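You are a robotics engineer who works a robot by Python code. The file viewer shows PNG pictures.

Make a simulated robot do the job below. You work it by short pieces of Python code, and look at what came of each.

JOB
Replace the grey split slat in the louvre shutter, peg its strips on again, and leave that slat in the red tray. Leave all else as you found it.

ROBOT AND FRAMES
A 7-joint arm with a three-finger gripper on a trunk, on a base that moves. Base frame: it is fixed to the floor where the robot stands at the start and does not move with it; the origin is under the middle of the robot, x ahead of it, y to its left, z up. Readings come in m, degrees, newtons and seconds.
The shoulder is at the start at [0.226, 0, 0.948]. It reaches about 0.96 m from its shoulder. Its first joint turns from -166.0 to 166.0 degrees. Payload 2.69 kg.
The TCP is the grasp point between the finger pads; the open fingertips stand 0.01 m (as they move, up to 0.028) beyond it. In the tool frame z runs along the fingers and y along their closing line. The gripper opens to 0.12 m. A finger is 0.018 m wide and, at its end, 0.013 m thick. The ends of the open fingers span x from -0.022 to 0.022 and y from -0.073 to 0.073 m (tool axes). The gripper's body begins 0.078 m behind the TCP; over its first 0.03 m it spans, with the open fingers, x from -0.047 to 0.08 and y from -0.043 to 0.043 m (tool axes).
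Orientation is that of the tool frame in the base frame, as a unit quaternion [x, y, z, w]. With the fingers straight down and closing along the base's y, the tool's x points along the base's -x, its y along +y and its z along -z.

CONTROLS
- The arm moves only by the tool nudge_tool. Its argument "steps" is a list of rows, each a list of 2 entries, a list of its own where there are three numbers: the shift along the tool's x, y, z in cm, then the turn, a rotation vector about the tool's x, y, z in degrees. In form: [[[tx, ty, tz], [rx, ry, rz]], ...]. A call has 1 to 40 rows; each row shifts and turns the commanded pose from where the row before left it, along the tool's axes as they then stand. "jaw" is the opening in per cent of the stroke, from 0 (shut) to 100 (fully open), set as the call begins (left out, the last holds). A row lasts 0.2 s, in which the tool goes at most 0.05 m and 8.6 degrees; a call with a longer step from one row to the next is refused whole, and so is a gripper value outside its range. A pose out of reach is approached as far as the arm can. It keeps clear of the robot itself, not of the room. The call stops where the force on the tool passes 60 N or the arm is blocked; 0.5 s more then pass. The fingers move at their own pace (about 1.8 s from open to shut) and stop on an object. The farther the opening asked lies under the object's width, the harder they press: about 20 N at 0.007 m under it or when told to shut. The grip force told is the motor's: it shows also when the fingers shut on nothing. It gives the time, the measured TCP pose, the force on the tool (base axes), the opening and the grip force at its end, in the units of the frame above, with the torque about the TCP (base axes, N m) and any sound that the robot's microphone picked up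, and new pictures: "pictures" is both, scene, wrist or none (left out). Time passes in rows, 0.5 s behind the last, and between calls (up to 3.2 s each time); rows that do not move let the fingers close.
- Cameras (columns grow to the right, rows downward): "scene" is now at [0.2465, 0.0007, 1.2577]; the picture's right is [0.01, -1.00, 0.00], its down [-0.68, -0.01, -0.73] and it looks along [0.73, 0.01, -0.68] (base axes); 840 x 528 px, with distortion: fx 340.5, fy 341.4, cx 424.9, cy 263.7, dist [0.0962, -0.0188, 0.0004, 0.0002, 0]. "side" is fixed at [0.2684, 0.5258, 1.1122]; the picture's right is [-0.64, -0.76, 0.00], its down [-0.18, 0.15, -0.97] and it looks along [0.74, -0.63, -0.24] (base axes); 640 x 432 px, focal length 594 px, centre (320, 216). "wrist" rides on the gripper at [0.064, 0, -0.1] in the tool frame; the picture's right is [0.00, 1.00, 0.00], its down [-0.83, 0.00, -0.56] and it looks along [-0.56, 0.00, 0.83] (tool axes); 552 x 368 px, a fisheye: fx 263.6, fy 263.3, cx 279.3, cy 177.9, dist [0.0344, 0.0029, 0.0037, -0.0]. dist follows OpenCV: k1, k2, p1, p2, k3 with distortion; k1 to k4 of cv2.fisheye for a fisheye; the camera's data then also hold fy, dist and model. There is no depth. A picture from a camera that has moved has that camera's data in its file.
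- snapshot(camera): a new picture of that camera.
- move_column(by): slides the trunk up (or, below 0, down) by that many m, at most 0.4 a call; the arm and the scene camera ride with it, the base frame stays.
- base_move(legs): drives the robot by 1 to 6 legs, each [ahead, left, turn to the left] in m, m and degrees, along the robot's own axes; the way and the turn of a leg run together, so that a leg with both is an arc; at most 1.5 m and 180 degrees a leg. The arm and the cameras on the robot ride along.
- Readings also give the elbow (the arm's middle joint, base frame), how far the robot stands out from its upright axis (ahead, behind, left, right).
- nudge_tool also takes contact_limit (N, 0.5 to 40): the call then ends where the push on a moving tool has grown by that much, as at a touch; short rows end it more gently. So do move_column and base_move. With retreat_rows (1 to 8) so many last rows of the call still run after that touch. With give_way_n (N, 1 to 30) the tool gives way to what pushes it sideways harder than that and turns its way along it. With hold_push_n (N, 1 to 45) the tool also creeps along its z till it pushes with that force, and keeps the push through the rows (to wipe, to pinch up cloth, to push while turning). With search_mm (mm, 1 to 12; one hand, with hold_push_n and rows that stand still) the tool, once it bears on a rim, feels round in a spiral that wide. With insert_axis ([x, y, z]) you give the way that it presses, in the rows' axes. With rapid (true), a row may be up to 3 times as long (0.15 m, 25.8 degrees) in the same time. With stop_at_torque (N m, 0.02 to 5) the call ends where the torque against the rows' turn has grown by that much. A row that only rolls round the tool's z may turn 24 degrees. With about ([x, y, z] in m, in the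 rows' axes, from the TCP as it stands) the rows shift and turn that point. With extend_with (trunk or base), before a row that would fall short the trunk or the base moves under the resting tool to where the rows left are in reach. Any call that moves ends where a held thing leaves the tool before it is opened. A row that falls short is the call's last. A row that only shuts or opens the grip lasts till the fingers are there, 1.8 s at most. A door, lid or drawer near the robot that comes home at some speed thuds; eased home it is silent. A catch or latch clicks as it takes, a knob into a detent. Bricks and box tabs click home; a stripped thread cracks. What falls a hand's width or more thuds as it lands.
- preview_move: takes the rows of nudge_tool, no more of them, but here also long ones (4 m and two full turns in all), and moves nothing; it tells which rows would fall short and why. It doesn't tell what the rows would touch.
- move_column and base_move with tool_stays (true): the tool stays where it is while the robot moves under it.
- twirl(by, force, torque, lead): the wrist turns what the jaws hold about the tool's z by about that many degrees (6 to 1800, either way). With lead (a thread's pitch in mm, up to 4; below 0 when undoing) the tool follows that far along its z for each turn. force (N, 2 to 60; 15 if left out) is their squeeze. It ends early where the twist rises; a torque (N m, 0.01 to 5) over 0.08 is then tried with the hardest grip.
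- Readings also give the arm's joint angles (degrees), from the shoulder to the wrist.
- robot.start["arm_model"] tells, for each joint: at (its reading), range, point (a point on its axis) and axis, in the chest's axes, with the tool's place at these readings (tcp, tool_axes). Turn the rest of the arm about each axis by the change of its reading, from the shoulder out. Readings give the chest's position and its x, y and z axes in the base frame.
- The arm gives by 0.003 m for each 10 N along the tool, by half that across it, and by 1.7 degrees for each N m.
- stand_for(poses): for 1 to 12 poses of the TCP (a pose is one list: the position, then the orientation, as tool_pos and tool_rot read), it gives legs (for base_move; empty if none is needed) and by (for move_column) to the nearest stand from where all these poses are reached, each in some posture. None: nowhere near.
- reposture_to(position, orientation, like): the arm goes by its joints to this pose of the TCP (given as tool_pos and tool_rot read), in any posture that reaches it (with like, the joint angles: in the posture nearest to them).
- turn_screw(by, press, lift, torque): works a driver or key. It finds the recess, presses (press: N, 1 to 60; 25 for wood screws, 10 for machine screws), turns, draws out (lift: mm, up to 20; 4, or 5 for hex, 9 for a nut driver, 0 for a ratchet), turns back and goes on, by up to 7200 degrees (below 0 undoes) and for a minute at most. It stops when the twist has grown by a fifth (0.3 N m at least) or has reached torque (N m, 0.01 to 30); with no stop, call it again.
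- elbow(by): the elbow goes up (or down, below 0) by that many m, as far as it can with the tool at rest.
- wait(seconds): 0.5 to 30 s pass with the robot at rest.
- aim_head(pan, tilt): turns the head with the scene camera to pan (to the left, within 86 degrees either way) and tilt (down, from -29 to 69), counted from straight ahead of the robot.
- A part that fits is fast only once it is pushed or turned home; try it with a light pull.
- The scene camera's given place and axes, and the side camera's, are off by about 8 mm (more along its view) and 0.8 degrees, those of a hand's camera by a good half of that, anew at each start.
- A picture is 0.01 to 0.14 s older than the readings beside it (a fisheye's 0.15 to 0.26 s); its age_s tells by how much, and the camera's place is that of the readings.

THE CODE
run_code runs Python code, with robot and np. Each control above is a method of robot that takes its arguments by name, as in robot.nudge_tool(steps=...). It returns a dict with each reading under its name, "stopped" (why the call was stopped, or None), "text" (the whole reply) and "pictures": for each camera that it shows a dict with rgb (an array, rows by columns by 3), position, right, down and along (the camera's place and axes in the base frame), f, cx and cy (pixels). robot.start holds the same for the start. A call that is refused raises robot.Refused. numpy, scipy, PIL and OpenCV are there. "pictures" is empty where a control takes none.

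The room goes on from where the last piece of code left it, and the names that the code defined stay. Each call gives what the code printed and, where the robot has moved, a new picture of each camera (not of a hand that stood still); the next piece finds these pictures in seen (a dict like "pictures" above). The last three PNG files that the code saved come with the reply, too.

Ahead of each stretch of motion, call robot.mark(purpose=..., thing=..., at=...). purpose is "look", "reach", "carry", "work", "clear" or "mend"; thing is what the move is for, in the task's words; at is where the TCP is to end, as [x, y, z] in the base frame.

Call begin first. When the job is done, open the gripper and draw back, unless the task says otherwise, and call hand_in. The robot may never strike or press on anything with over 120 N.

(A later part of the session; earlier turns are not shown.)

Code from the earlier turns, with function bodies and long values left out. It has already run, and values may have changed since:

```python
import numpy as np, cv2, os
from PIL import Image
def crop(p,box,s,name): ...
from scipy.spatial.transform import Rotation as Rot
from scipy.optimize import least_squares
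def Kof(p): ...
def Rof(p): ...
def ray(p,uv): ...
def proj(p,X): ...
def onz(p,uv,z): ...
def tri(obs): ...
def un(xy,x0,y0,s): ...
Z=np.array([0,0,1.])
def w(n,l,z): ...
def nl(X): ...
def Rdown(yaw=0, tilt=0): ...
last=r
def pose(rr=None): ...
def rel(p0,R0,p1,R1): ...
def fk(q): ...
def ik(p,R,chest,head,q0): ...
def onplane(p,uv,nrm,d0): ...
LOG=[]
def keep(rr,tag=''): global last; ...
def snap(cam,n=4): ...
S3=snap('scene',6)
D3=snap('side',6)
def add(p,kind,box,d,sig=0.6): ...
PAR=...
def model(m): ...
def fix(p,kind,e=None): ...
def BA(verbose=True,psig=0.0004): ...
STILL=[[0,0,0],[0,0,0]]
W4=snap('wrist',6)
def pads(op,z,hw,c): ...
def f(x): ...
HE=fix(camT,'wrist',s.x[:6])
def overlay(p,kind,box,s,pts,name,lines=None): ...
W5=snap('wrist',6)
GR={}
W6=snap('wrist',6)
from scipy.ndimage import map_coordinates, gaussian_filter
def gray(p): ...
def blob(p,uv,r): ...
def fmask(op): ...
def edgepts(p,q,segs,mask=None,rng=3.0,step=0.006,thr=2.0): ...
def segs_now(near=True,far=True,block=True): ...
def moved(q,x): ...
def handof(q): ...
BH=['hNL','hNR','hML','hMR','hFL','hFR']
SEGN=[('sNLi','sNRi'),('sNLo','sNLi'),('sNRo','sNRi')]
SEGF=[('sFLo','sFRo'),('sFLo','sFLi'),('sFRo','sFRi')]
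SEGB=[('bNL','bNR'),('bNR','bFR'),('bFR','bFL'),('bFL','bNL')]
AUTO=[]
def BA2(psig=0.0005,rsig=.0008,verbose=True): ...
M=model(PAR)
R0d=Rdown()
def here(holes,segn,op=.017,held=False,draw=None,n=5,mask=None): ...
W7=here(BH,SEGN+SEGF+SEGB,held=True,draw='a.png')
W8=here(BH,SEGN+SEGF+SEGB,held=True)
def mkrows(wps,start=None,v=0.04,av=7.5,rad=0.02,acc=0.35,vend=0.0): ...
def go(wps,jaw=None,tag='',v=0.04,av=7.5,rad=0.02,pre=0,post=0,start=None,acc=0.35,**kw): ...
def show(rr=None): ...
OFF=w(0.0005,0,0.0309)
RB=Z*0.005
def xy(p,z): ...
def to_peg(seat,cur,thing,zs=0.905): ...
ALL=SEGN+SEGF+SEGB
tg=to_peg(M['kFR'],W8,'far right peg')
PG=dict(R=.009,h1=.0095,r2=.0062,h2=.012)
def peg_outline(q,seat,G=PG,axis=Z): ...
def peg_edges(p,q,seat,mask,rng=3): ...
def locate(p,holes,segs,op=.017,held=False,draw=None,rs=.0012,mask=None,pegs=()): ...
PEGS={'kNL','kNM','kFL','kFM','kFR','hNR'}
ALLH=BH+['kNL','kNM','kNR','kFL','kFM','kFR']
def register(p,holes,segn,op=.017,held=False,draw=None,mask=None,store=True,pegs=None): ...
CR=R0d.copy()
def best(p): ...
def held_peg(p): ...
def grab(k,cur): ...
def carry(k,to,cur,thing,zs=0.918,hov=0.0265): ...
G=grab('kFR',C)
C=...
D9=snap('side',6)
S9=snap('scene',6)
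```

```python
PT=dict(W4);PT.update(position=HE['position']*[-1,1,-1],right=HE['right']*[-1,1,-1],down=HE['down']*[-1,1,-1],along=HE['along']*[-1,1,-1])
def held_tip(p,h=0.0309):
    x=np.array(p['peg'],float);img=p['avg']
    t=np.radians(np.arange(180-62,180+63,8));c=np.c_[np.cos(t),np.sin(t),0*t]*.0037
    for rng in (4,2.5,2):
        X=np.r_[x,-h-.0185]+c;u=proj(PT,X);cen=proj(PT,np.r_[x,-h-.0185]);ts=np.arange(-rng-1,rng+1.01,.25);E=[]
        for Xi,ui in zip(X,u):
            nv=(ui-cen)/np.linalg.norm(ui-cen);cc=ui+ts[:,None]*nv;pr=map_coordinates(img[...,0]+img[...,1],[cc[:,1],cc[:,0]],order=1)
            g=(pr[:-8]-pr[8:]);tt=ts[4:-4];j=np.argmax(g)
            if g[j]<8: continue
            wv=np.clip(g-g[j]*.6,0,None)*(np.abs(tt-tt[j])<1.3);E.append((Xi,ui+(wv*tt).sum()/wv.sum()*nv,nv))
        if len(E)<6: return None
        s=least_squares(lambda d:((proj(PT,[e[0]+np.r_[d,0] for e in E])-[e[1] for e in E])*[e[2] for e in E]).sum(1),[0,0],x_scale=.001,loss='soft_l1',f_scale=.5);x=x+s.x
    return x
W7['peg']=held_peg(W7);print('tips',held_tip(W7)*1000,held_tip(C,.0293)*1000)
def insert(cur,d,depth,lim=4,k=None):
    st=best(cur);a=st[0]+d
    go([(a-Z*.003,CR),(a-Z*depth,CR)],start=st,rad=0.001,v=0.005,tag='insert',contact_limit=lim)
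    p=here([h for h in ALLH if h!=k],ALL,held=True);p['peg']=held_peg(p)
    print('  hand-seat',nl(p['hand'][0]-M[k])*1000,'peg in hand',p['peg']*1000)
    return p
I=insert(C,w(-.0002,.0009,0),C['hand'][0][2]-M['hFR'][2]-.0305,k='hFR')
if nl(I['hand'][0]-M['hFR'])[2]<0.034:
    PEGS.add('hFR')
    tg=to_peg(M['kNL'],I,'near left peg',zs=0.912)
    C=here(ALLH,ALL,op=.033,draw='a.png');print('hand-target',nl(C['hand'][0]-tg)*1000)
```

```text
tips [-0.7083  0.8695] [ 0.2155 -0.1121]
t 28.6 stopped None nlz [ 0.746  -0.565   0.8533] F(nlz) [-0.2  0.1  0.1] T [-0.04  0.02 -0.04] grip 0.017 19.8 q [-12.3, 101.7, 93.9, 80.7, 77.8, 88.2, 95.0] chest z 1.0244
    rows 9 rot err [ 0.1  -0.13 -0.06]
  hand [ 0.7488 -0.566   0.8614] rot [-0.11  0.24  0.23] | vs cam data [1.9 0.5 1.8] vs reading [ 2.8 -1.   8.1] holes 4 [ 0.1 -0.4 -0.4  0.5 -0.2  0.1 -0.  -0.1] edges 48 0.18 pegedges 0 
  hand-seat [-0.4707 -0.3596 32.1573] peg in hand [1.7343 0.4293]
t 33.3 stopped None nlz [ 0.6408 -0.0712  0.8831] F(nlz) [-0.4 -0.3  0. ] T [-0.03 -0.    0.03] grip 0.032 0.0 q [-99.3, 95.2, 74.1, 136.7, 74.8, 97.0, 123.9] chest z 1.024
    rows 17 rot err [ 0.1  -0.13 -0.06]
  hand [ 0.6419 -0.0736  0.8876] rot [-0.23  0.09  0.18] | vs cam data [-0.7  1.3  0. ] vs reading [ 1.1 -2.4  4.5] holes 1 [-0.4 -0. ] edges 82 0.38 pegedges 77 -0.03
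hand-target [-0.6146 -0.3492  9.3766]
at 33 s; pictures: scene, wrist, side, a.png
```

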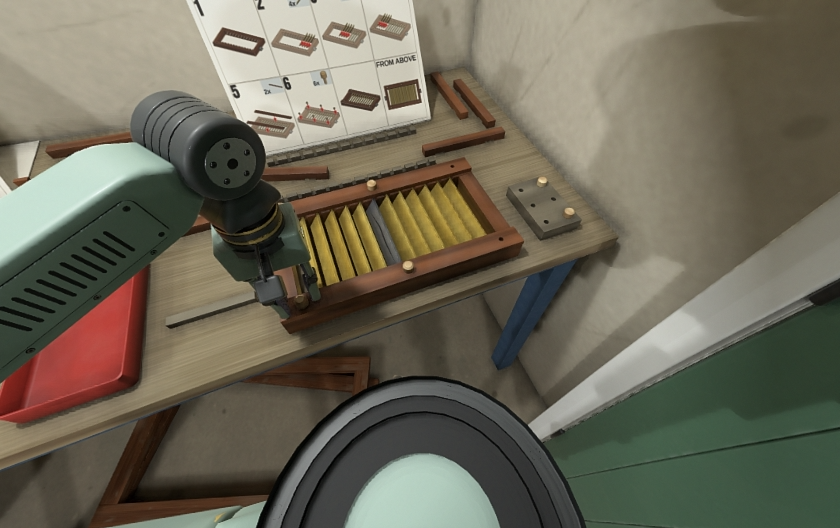

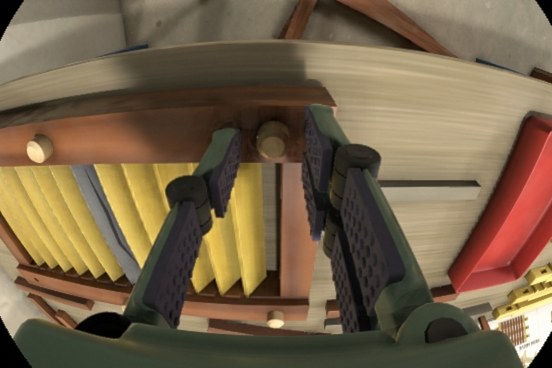

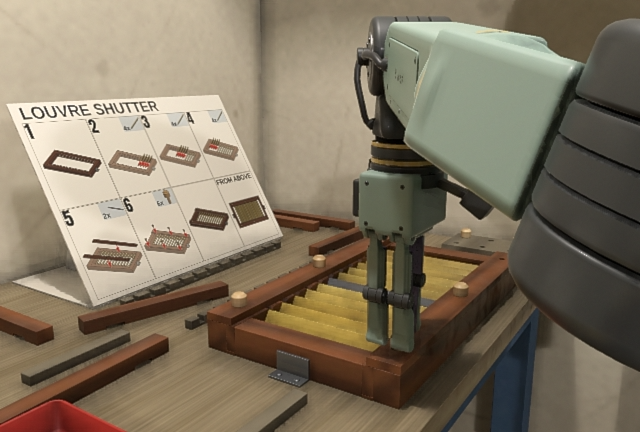

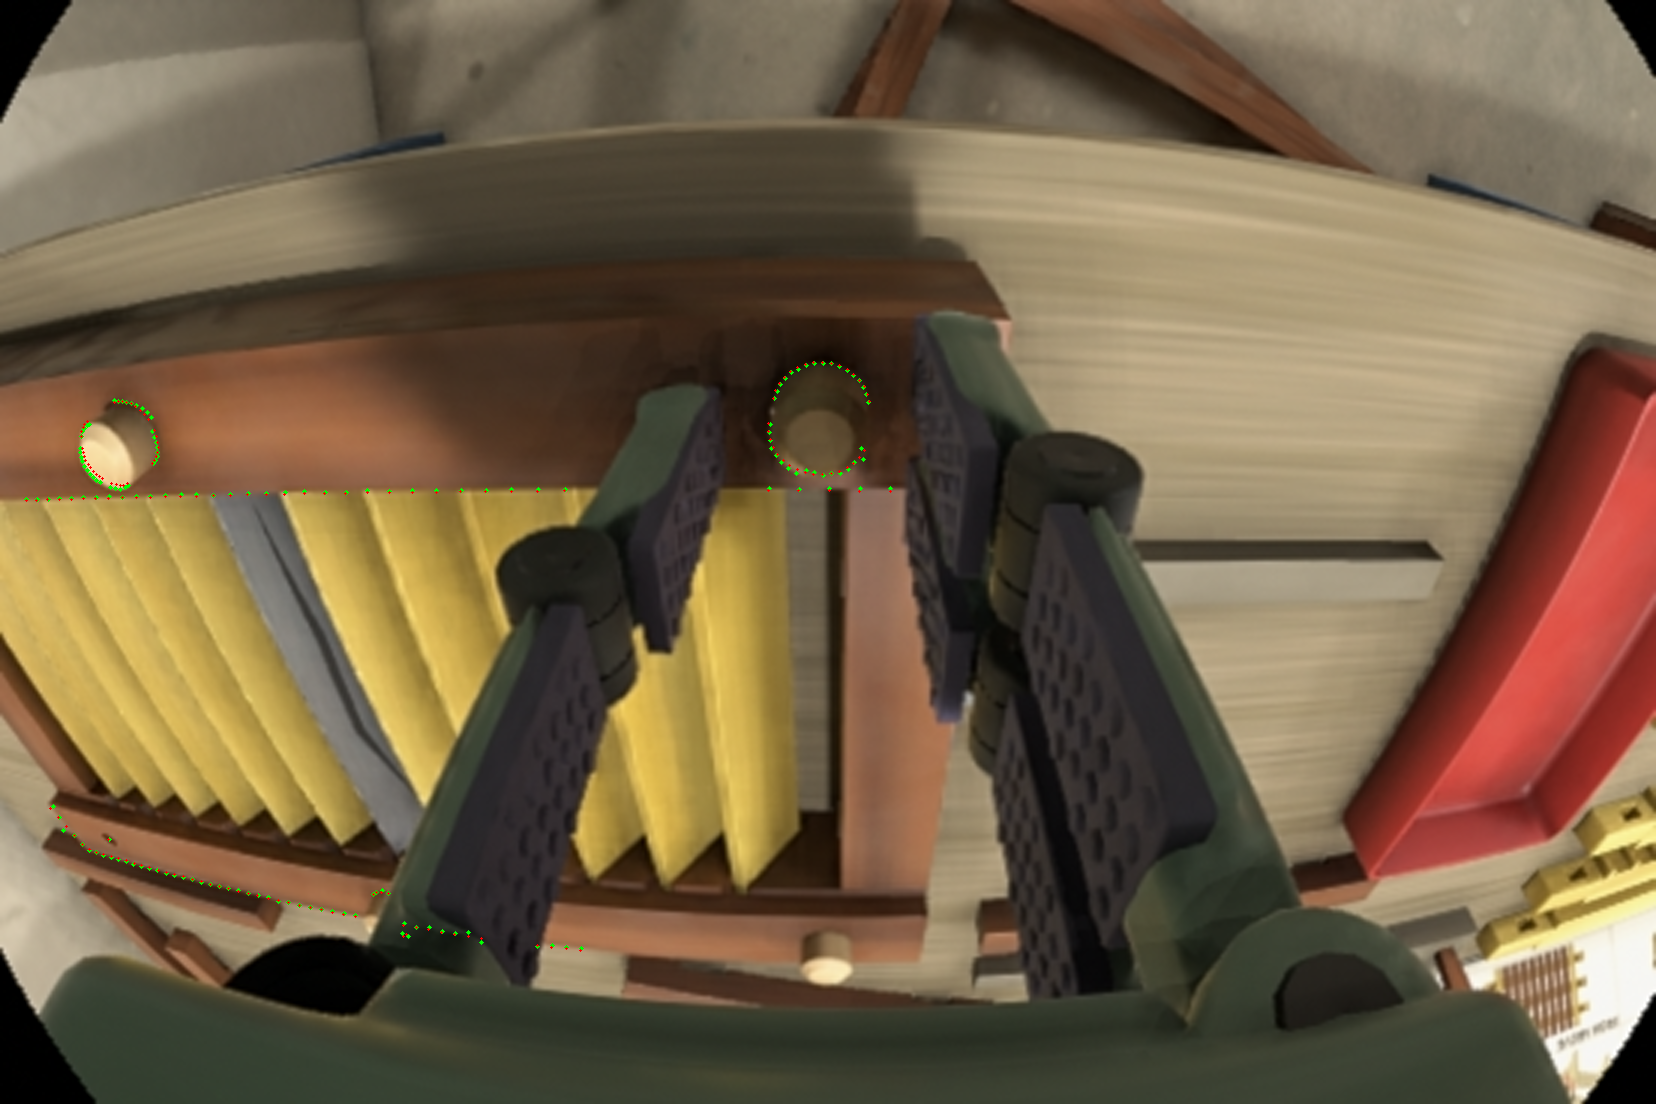

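```python
OFF=w(0.0006,0,0.0309)
def aim(cur,to,h):
    tip=held_tip(cur,h);hd=cur['peg']-[(0.0309-h)*.52,0]
    t=hd if tip is None or np.linalg.norm(tip-hd)>.002 else .7*tip+.3*hd
    d=nl(M[to]-cur['hand'][0])[:2]-t
    print('  head',hd*1000,'tip',None if tip is None else tip*1000,'correction',d*1000,'height',(cur['hand'][0][2]-M[to][2]-h)*1000)
    return w(d[0],d[1],0),cur['hand'][0][2]-M[to][2]-h
def gh(G,k): return .6*(G['hand'][0][2]-M[k][2])+.4*.0309
G=grab('kNL',C);GR['NL']=G
if abs(last['grip_width']-.0175)<.0015:
    C=carry('kNL','hMR',G,'near left peg',zs=.927);crop(C,(200,60,360,220),6,'b.png');d,dep=aim(C,'hMR',gh(G,'kNL'))
```

```text
t 34.5 stopped None nlz [ 0.6409 -0.0713  0.8751] F(nlz) [ 0.  -0.6  1.1] T [0.01 0.01 0.  ] grip 0.032 0.0 q [-99.4, 94.7, 75.4, 137.0, 76.1, 96.5, 123.9] chest z 1.024
    rows 4 rot err [ 0.11 -0.02 -0.06]
t 35.8 stopped None nlz [ 0.6409 -0.0716  0.875 ] F(nlz) [ 0.5 -3.5  0.8] T [-0.1  -0.06  0.  ] grip 0.0175 20.5 q [-99.5, 94.6, 75.4, 137.1, 76.1, 96.4, 123.9] chest z 1.024
    ['mean force: [0.53, -0.67, 0.05]']
  hand [ 0.6426 -0.0722  0.8784] rot [-0.29  0.18  0.03] | vs cam data [ 0.6  0.7 -1. ] vs reading [ 1.8 -0.6  3.4] holes 1 [-0.1  0. ] edges 68 0.3 pegedges 42 -0.56
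  hand-seat [ 0.649   1.062  31.1145] peg in hand [-0.0779  0.2266]
t 40.0 stopped None nlz [ 0.7029 -0.5661  0.8815] F(nlz) [1.  0.9 0. ] T [-0.   -0.01  0.02] grip 0.0175 19.6 q [-13.1, 104.8, 91.5, 87.7, 75.1, 89.2, 88.5] chest z 1.0234
    ['heard: pop']
    rows 19 rot err [ 0.1  -0.13 -0.06]
  hand [ 0.7043 -0.5676  0.8898] rot [-0.18  0.34  0.19] | vs cam data [ 0.8 -0.6  2.7] vs reading [ 1.4 -1.5  8.3] holes 4 [ 0.1 -0.2  0.1  0.1  0.   0.  -0.   0.2] edges 84 0.41 pegedges 77 -0.28
  peg in hand [-0.024   0.2348] hand-target [ 0.111  -1.7958 29.68  ]
  head [0.0429 0.2348] tip [-0.2266  0.1634] correction [0.0107 1.8457] height 29.551319266192802
at 40 s; pictures: scene, wrist, side, b.png
```

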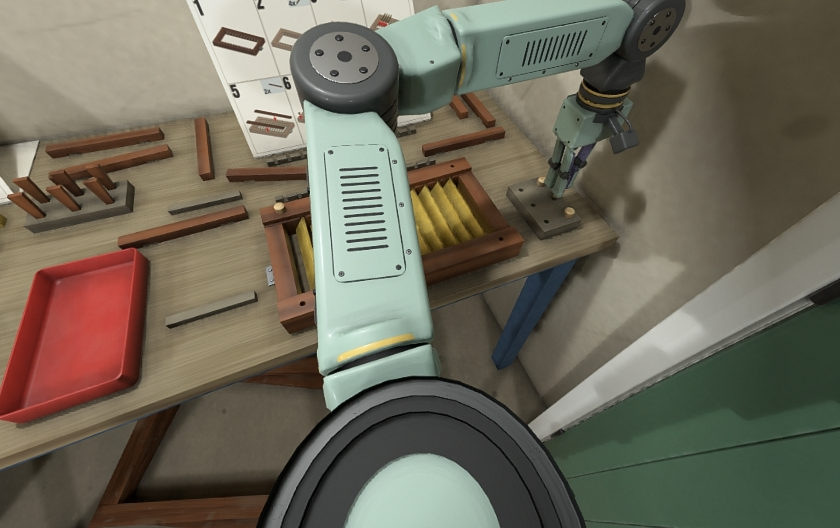

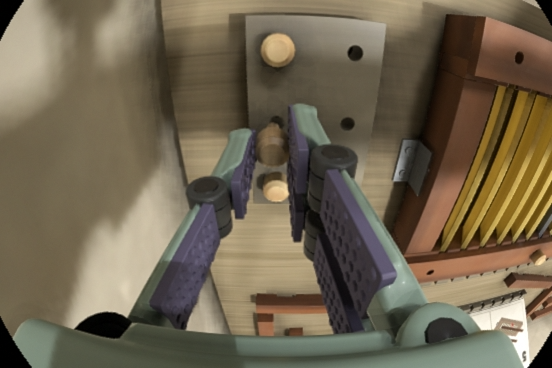

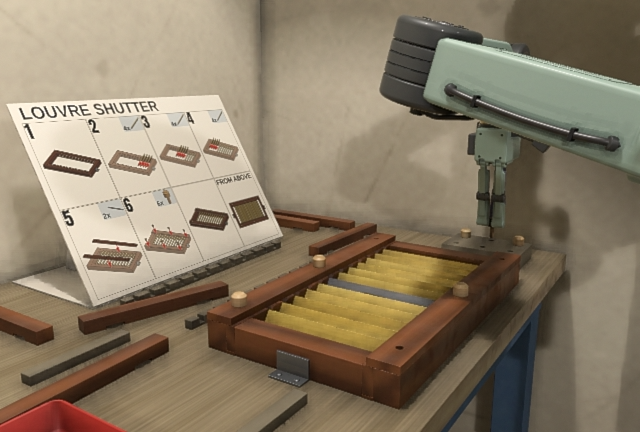

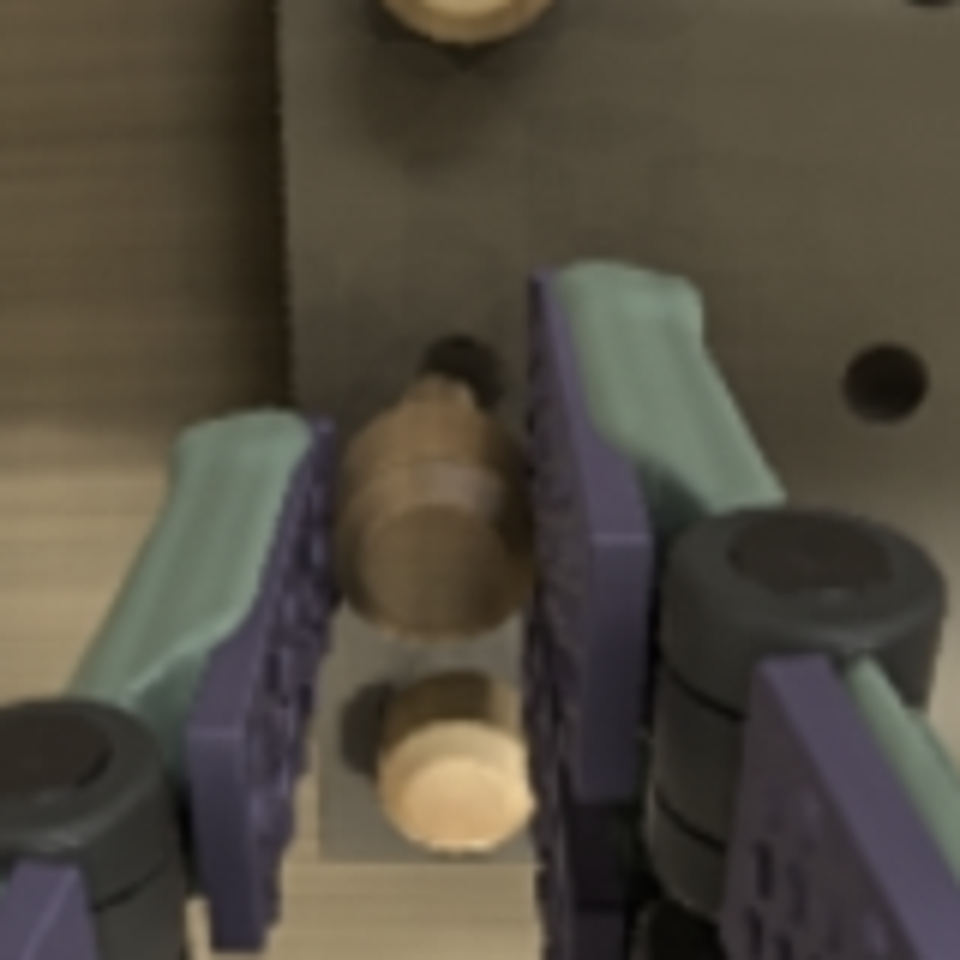

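```python
I=insert(C,d,dep-.0012,k='hMR')
if nl(I['hand'][0]-M['hMR'])[2]<0.035:
    PEGS.add('hMR')
    tg=to_peg(M['kFL'],I,'far left peg',zs=0.912)
    C=here(ALLH,ALL,op=.033,draw='a.png');print('hand-target',nl(C['hand'][0]-tg)*1000)
```

```text
t 42.0 stopped stopped in row 7: the force on the tool changed by as much as was asked; the commanded pose now lies on the row's line, as far along as the tool got nlz [ 0.7018 -0.5635  0.8652] F(nlz) [-0.2 -2.8 -0.5] T [-0.09 -0.05  0.  ] grip 0.0175 19.8 q [-13.8, 103.5, 92.4, 89.3, 76.5, 87.4, 88.0] chest z 1.0218
    ["stopped in row 7: the force on the tool changed by as much as was asked; the commanded pose now lies on the row's line, as far along as the tool got"]
    rows 9 rot err [-0.34  0.05 -0.06]
  hand [ 0.7038 -0.5645  0.8698] rot [-0.62  0.34  0.24] | vs cam data [ 1.7 -1.1 -0.6] vs reading [ 2.  -0.9  4.6] holes 2 [ 0.1 -0.2 -0.1  0.2] edges 82 0.26 pegedges 72 -0.17
  hand-seat [-0.3983  1.1239 40.5174] peg in hand [0.3521 0.156 ]
at 42 s; pictures: scene, wrist, side
```

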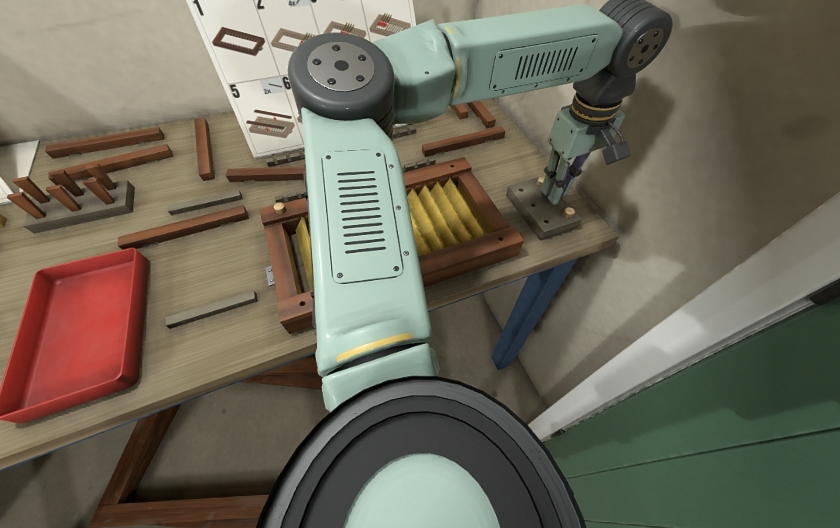

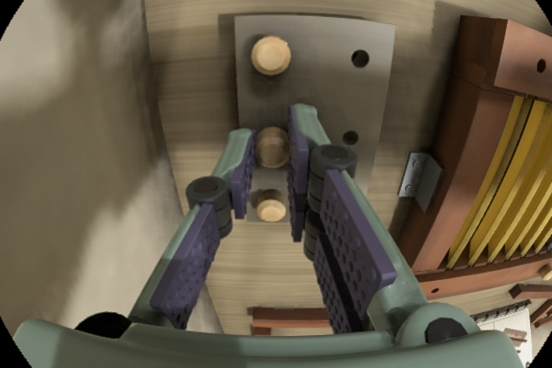

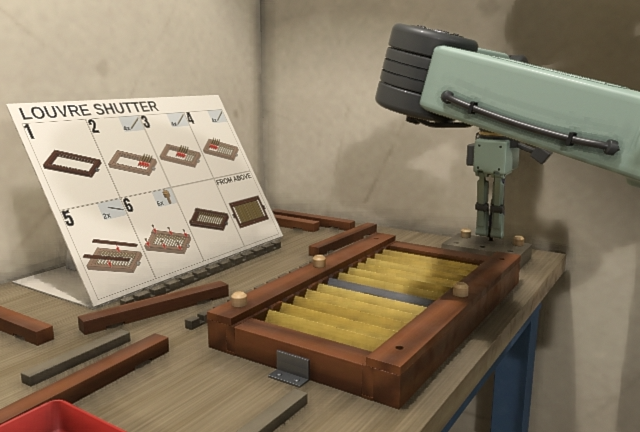

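```python
I=insert(I,w(0,-.0012,0),.0088,k='hMR',lim=5)
if nl(I['hand'][0]-M['hMR'])[2]<0.035:
    PEGS.add('hMR')
    tg=to_peg(M['kFL'],I,'far left peg',zs=0.912)
    C=here(ALLH,ALL,op=.033,draw='a.png');print('hand-target',nl(C['hand'][0]-tg)*1000)
```

```text
t 43.2 stopped None nlz [ 0.7017 -0.5646  0.8574] F(nlz) [ 1.5 -2.2  0.4] T [-0.08 -0.07  0.  ] grip 0.0175 20.0 q [-13.3, 103.0, 93.1, 88.9, 76.8, 87.3, 88.0] chest z 1.0218
    rows 5 rot err [ 0.02  0.11 -0.06]
  hand [ 0.7035 -0.5652  0.8628] rot [-0.01  0.53  0.23] | vs cam data [ 0.6 -0.5  2.2] vs reading [ 1.8 -0.5  5.4] holes 2 [ 0.3 -0.2 -0.1  0.6] edges 80 0.3 pegedges 67 -0.03
  hand-seat [-0.6877  0.4093 33.549 ] peg in hand [0.336  0.1879]
t 48.5 stopped None nlz [ 0.8443 -0.0733  0.886 ] F(nlz) [ 0.1 -0.7  0.5] T [0.01 0.01 0.01] grip 0.032 0.0 q [-74.9, 99.3, 83.8, 97.9, 80.0, 94.9, 139.0] chest z 1.0219
    rows 17 rot err [ 0.02  0.11 -0.06]
  hand [ 0.8446 -0.0729  0.8885] rot [-0.08  0.2   0.19] | vs cam data [-1.1  1.5 -1.6] vs reading [0.3 0.5 2.5] holes 0 [] edges 35 0.33 pegedges 61 -0.1
hand-target [-1.8832  0.3731 10.3016]
at 48 s; pictures: scene, wrist, side, a.png
```

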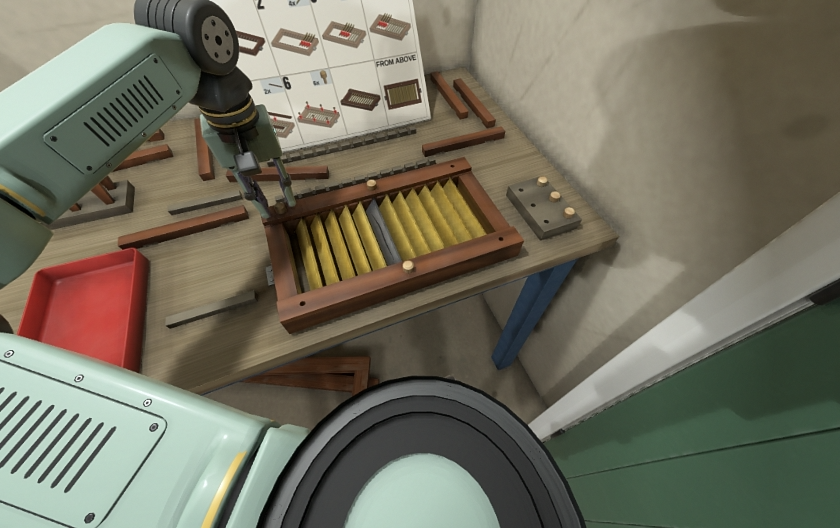

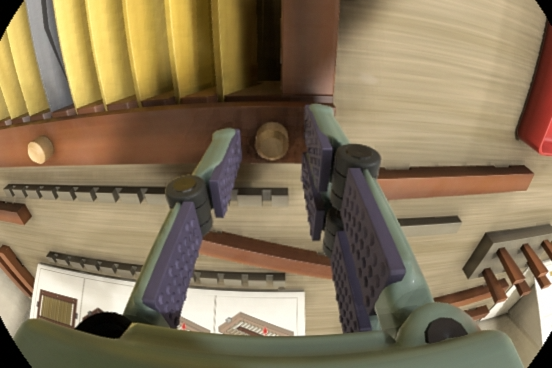

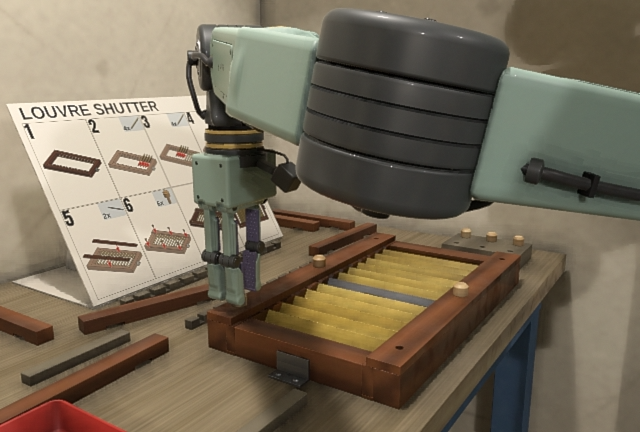

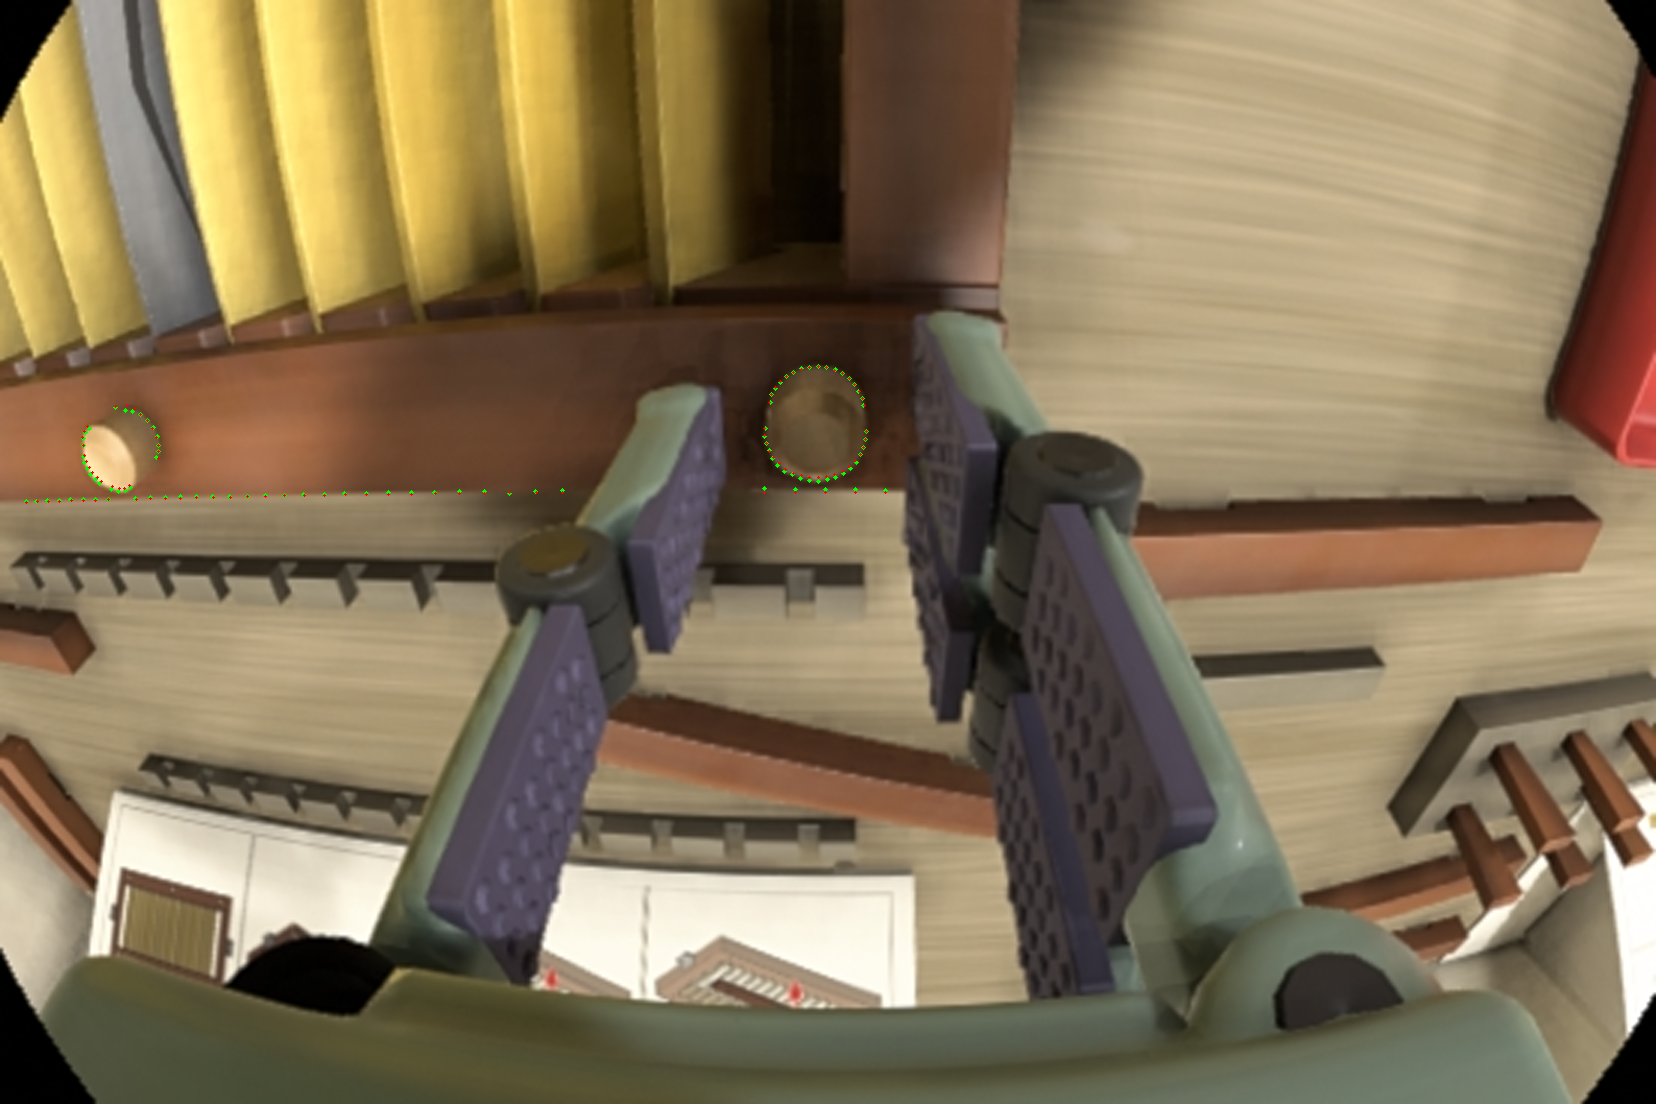

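```python
def here(holes,segn,op=.017,held=False,draw=None,n=5,mask=None):
    p=snap('wrist',n);register(p,holes,segn,op,held,draw,mask=mask);last['pic']=p;return p
G=grab('kFL',C);GR['FL']=G
if abs(last['grip_width']-.0175)<.0015:
    C=carry('kFL','hFL',G,'far left peg',zs=.927);crop(C,(200,60,360,220),6,'b.png');d,dep=aim(C,'hFL',gh(G,'kFL'))
def dr():
    p=np.zeros(3);R=R0d.copy();on=False
    for tag,rr in LOG:
        if 'rows' in rr:
            on=True
            for t,a in rr['rows']: p=p+R@np.array(t)/100;R=R@Rot.from_rotvec(np.radians(a)).as_matrix()
            if rr['stopped']: print('  (stopped)')
        if on:
            pic=next((a[0] for a in AUTO if np.allclose(a[0]['tool'][0],rr['tool_pos'])),None)
            print(tag.ljust(22),'read-dr',(nl(rr['tool_pos']-p)*1000).round(1),'' if pic is None else ('cam-dr',(nl(handof(fix(pic,'wrist'))[0]-p)*1000).round(1),'pnp-dr',(nl(pic['hand'][0]-p)*1000).round(1)))
dr()
```

```text
t 49.6 stopped None nlz [ 0.8458 -0.0724  0.8749] F(nlz) [-1.  0.  1.] T [-0.   -0.01 -0.03] grip 0.032 0.0 q [-74.7, 98.6, 84.7, 97.8, 80.8, 94.2, 139.1] chest z 1.0218
    rows 4 rot err [ 0.02  0.11 -0.06]
t 50.4 stopped None nlz [ 0.8458 -0.073   0.8748] F(nlz) [ 1.1 -0.9 -0.8] T [-0.    0.02  0.01] grip 0.0174 20.0 q [-74.7, 98.5, 84.7, 97.8, 80.8, 94.2, 139.1] chest z 1.0218
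    ['mean force: [0.26, -0.62, 0.17]']
  hand [ 0.8472 -0.0729  0.8783] rot [-0.1   0.44  0.11] | vs cam data [ 0.2  1.1 -2. ] vs reading [1.3 0.1 3.5] holes 0 [] edges 34 0.36 pegedges 33 -0.26
  hand-seat [ 1.3204  0.3739 31.0218] peg in hand [-0.5793  0.0176]
t 54.4 stopped None nlz [ 0.7482 -0.5219  0.8841] F(nlz) [-0.1 -0.2  0.6] T [ 0.03 -0.02  0.  ] grip 0.0174 20.0 q [-19.5, 104.4, 90.6, 87.2, 75.5, 90.2, 95.2] chest z 1.0201
    ['heard: pop']
    rows 18 rot err [ 0.02  0.11 -0.06]
  hand [ 0.7498 -0.521   0.8886] rot [0.07 0.24 0.22] | vs cam data [0.7 0.4 0.4] vs reading [1.6 0.9 4.5] holes 1 [-1.1  3.6] edges 51 0.6 pegedges 61 0.92
  peg in hand [-0.7127  0.2555] hand-target [-0.1642 -0.2823 28.4837]
  head [-0.6747  0.2555] tip [-1.1299 -0.0117] correction [0.4448 0.4694] height 28.410647766992156
to far right peg       read-dr [ 659.5 -564.9  856.9] ('cam-dr', array([ 659.9, -565.6,  861.6]), 'pnp-dr', array([ 660.6, -564.4,  863. ]))
down kFR               read-dr [ 657.9 -563.6  857.8] 
grip                   read-dr [ 658.3 -563.5  857.7] ('cam-dr', array([ 659.8, -564.5,  863. ]), 'pnp-dr', array([ 660. , -564.1,  861.4]))
carry far right peg    read-dr [ 658.2 -562.7  854.9] ('cam-dr', array([ 659.7, -563.8,  861. ]), 'pnp-dr', array([ 660.9, -563.5,  860.9]))
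insert                 read-dr [ 658.  -563.7  854.4] ('cam-dr', array([ 658.9, -565.2,  860.8]), 'pnp-dr', array([ 660.8, -564.7,  862.6]))
open                   read-dr [ 658.  -563.7  854.3] 
to near left peg       read-dr [ 660.5 -562.2  853.4] ('cam-dr', array([ 662.1, -565.9,  857.8]), 'pnp-dr', array([ 661.6, -564.6,  857.9]))
down kNL               read-dr [ 659.9 -562.7  854.8] 
grip                   read-dr [ 659.9 -563.   854.7] ('cam-dr', array([ 661.2, -564.3,  859.2]), 'pnp-dr', array([ 661.7, -563.6,  858.1]))
carry near left peg    read-dr [ 658.7 -564.   854.6] ('cam-dr', array([ 659.4, -565.2,  860.3]), 'pnp-dr', array([ 660.1, -565.6,  863. ]))
  (stopped)
insert                 read-dr [ 657.8 -563.4  866.7] ('cam-dr', array([ 658.2, -563.6,  871.9]), 'pnp-dr', array([ 659.8, -564.3,  871.3]))
insert                 read-dr [ 657.7 -563.3  867.7] ('cam-dr', array([ 659.3, -563.6,  871.2]), 'pnp-dr', array([ 659.5, -563.9,  873.1]))
open                   read-dr [ 657.9 -563.2  866.7] 
to far left peg        read-dr [ 658.8 -564.4  868.9] ('cam-dr', array([ 660.1, -565.4,  873. ]), 'pnp-dr', array([ 659.1, -563.9,  871.4]))
down kFL               read-dr [ 658.5 -563.2  868.1] 
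grip                   read-dr [ 658.5 -563.7  868. ] ('cam-dr', array([ 659.7, -564.7,  873.5]), 'pnp-dr', array([ 659.9, -563.6,  871.5]))
carry far left peg     read-dr [ 656.7 -564.6  869.2] ('cam-dr', array([ 657.5, -564.5,  873.3]), 'pnp-dr', array([ 658.3, -563.8,  873.8]))
at 54 s; pictures: scene, wrist, side, b.png
```

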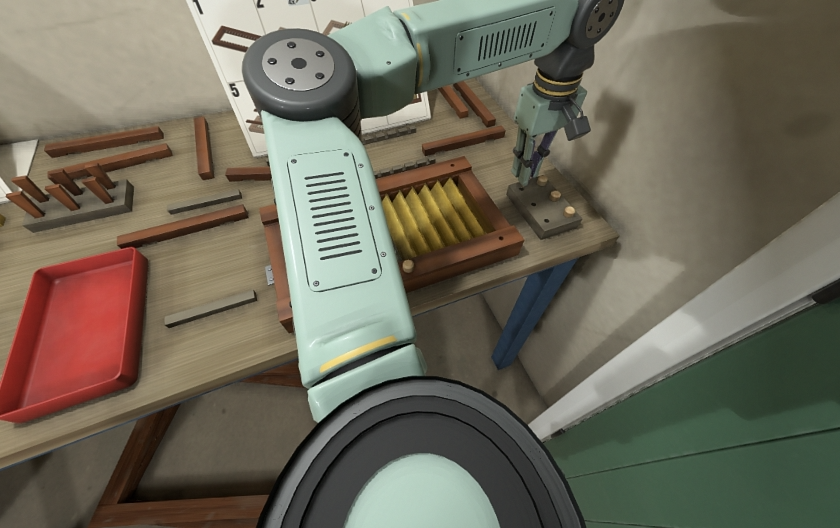

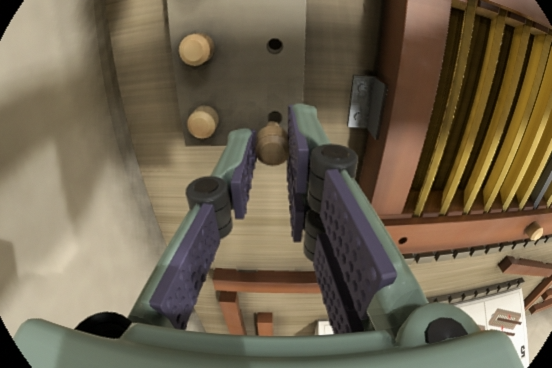

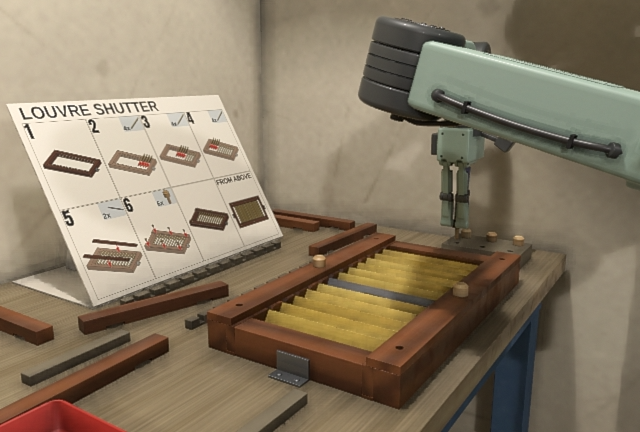

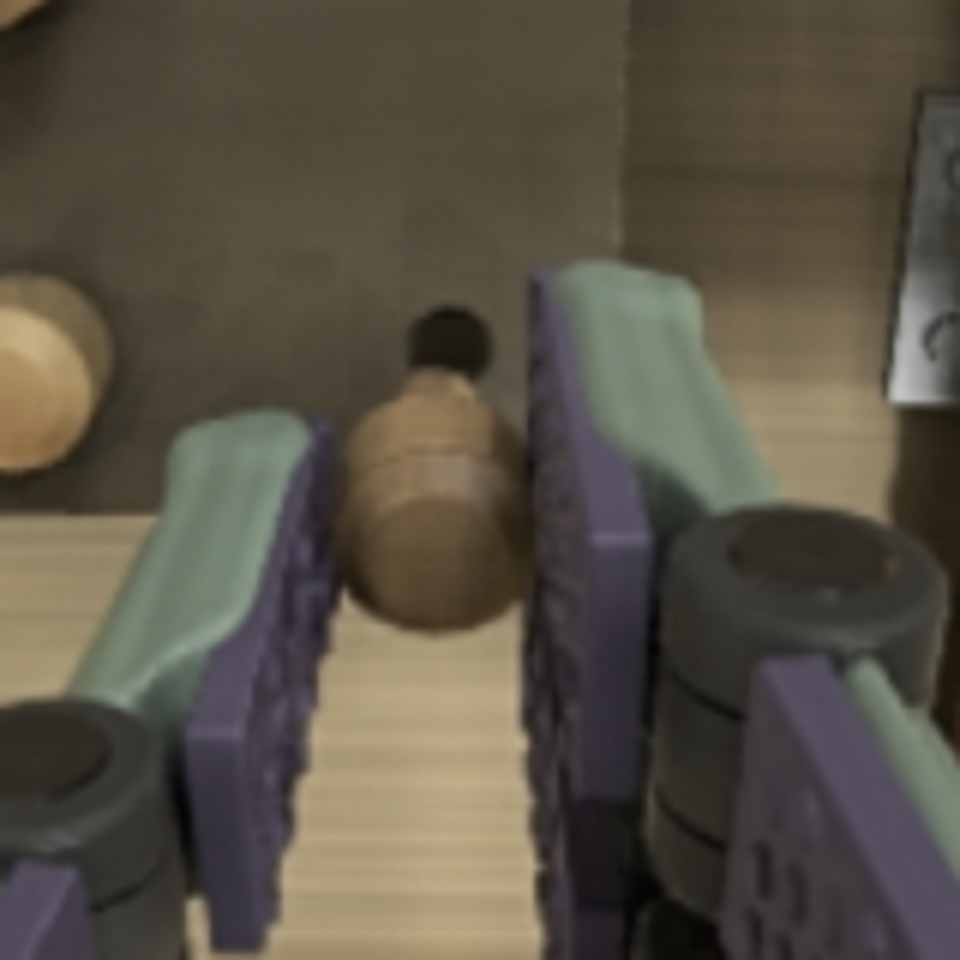

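```python
def refit_block(p,holes,pegs,op=.017,held=True,draw=None):
    # the hand from the shutter and the camera's data, then the block from its own marks
    register(p,[h for h in ALLH if h[0]=='k'],SEGN+SEGF,op,held,store=False,pegs={k for k in PEGS if k[0]=='k'})
    q=p['q'];mask=fmask(op);cv2.circle(mask,(272,146),22,1,-1) if held else None
    m=dict(PAR)
    for rng in (6,4,2.5,2):
        Mm=model(m);H=[]
        for k in holes:
            u=proj(q,Mm[k])
            if not(8<u[0]<544 and 8<u[1]<360) or mask[int(u[1]),int(u[0])]: continue
            v,ql=blob(p,u,.0045/np.linalg.norm(Mm[k]-q['position'])*264)
            if v is not None and ql>4: H.append((Mm[k],v))
        E=edgepts(p,q,[(Mm[a],Mm[b]) for a,b in SEGB],mask,rng=rng);c=np.array([m['bx'],m['by'],0])
        EP=[e for k in pegs for e in peg_edges(p,q,Mm[k],mask,rng)][::3];E=E+EP
        def T(X,x): return (np.array(X)-c)@Rot.from_rotvec(Z*x[2]).as_matrix().T+c+[x[0],x[1],0]
        def f(x):
            r=[((proj(q,T([e[0] for e in E],x))-[e[1] for e in E])*[e[2] for e in E]).sum(1)]
            if H: r.append((proj(q,T([h[0] for h in H],x)).reshape(-1,2)-[h[1] for h in H]).ravel()/.25)
            return np.concatenate(r)
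        s=least_squares(f,[0,0,0],x_scale=.001,loss='soft_l1',f_scale=.5);m['bx']+=s.x[0];m['by']+=s.x[1];m['byaw']+=s.x[2]
    print('block shift mm',nl([m['bx']-PAR['bx'],m['by']-PAR['by'],0])*1000,'deg',np.degrees(m['byaw']-PAR['byaw']),len(H),len(E),np.median(np.abs(s.fun)))
    if draw: overlay(q|{'rgb':p['rgb']},None,(130,0,380,200),5,[model(m)[k] for k in BH],draw,[(model(m)[a],model(m)[b]) for a,b in SEGB])
    return m
m=refit_block(C,['hML','hNL'],['hMR','hFR','hNR'],draw='a.png')
Sn=snap('scene',6);Dn=snap('side',6)
im=np.hstack([cv2.resize(x['rgb'][165:250,495:595],None,fx=7,fy=7,interpolation=cv2.INTER_CUBIC) for x in (S3,Sn)]);Image.fromarray(im).save('b.png')
im=np.vstack([cv2.resize(x['rgb'][220:270,430:550],None,fx=10,fy=10,interpolation=cv2.INTER_CUBIC) for x in (D3,Dn)]);Image.fromarray(im).save('c.png')
```

```text
hand [ 0.7485 -0.5205  0.8897] rot [-0.02  0.27  0.14] | vs cam data [-0.6  1.1  1.5] vs reading [0.2 1.4 5.6] holes 0 [] edges 30 0.29 pegedges 12 0.98
block shift mm [-3.5976  0.8483  0.    ] deg 0.5667417417064056 1 35 0.7380305354485112
at 54 s; pictures: a.png, b.png, c.png
```

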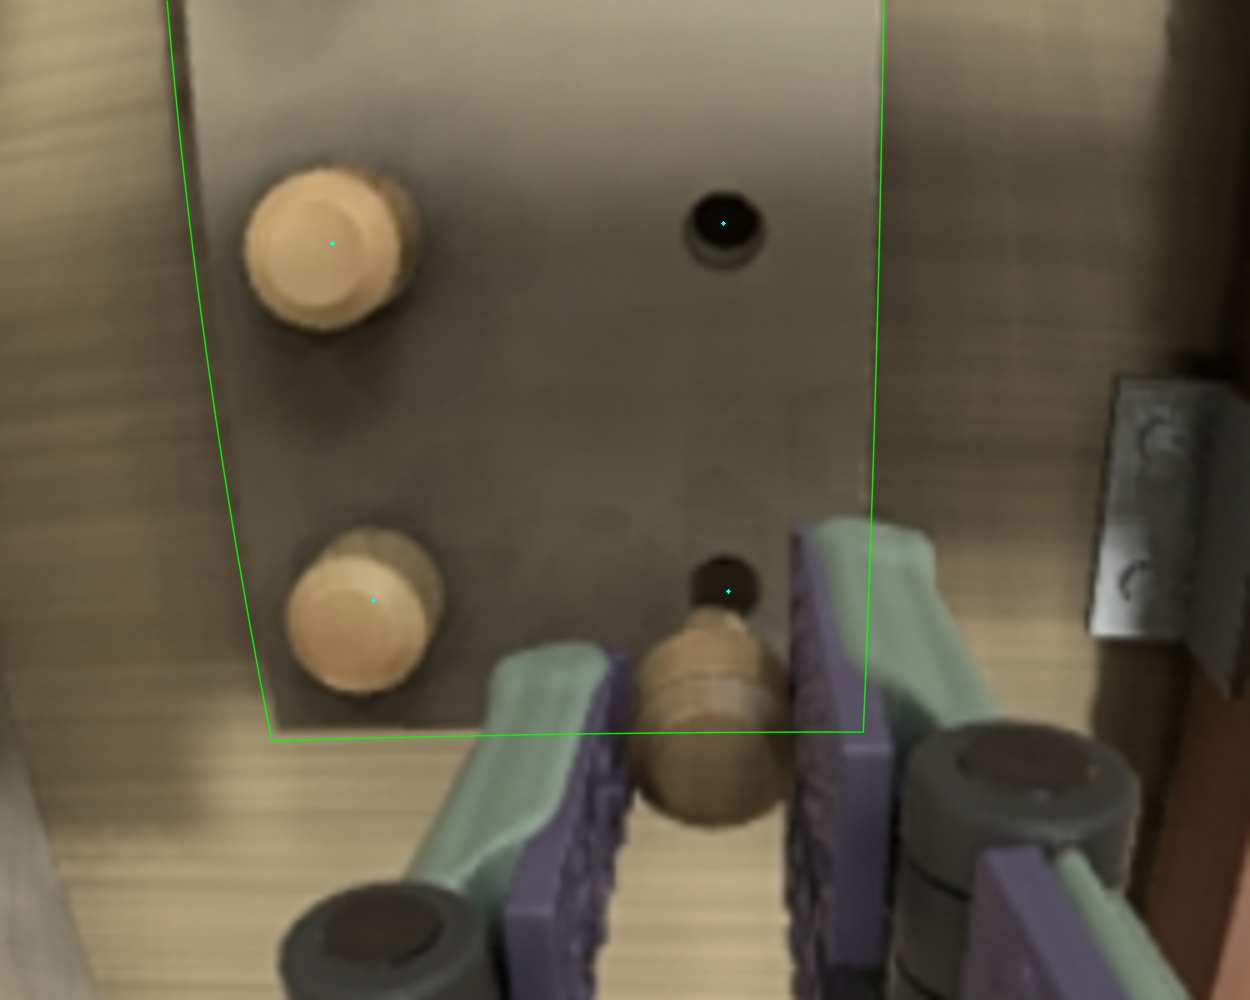

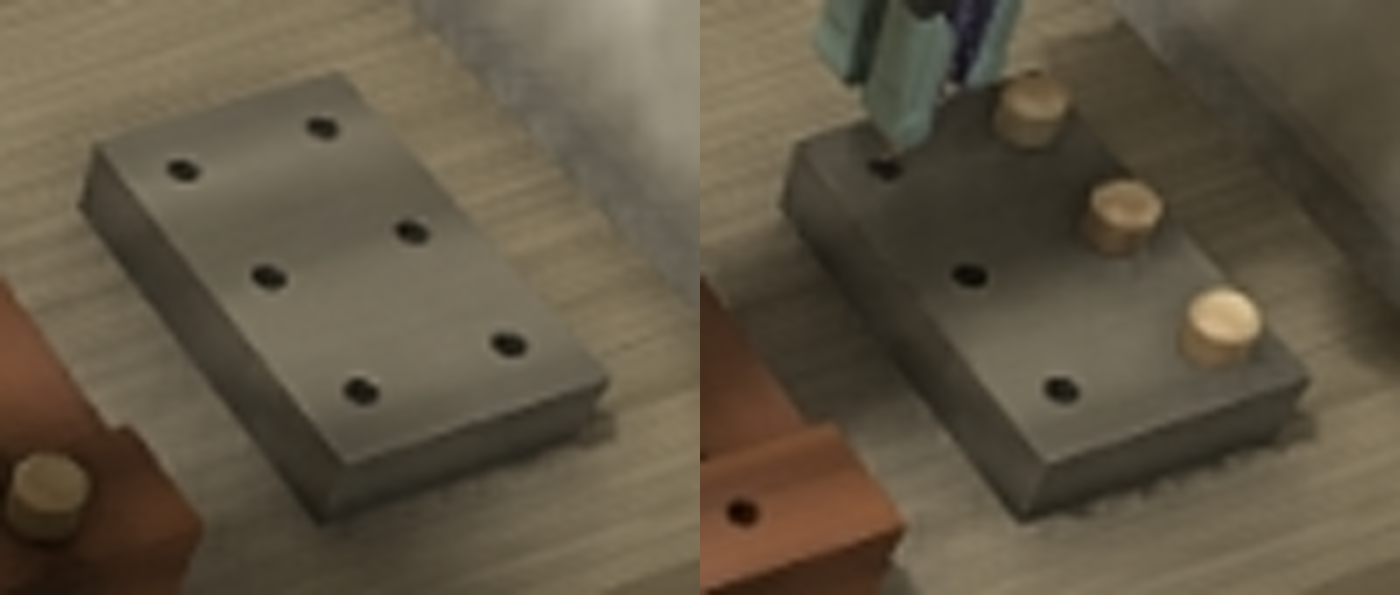

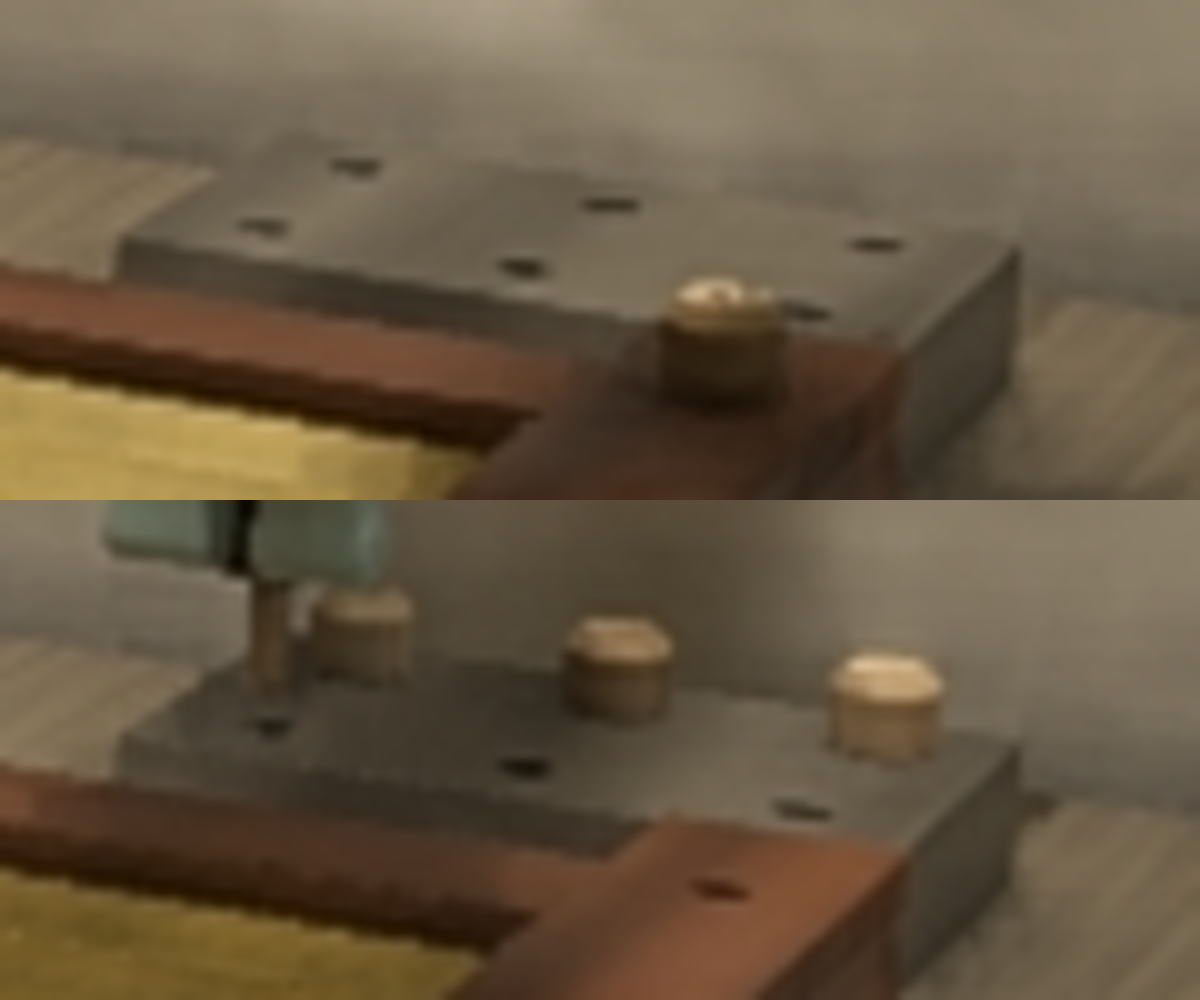

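```python
C2=snap('wrist',5);print(C['age_s'],C2['age_s'],C['position'],C2['position'],np.abs(C2['avg']-C['avg']).mean())
pts={'hML':un((724,230),130,0,5),'hFL':un((725,590),130,0,5),'bFR':un((278,728),130,0,5)}
q0=fix(C,'wrist')
for k,v in pts.items(): print(k,nl(onz(q0,v,M[k][2])-M[k])*1000)
print('kFR',nl(onz(q0,blob(C2,(402.5,240.5),4)[0],M['kFR'][2])-M['kFR'])*1000)
segs=[(M[a],M[b]) for a,b in ALL]
overlay(C2,'wrist',(130,0,552,280),4,[M[k] for k in ALLH],'a.png',segs)
overlay(C,'wrist',(130,0,552,280),4,[M[k] for k in ALLH],'b.png',segs)
```

```text
0.257 0.257 [ 0.8091 -0.2953  0.9826] [ 0.8091 -0.2953  0.9826] 2.3948565
hML [-2.5921 -0.4549  0.    ]
hFL [-3.9629 -0.4049  0.    ]
bFR [-5.2596  1.984   0.    ]
kFR [-8.0499 -4.7405  0.    ]
at 54 s; pictures: a.png, b.png
```

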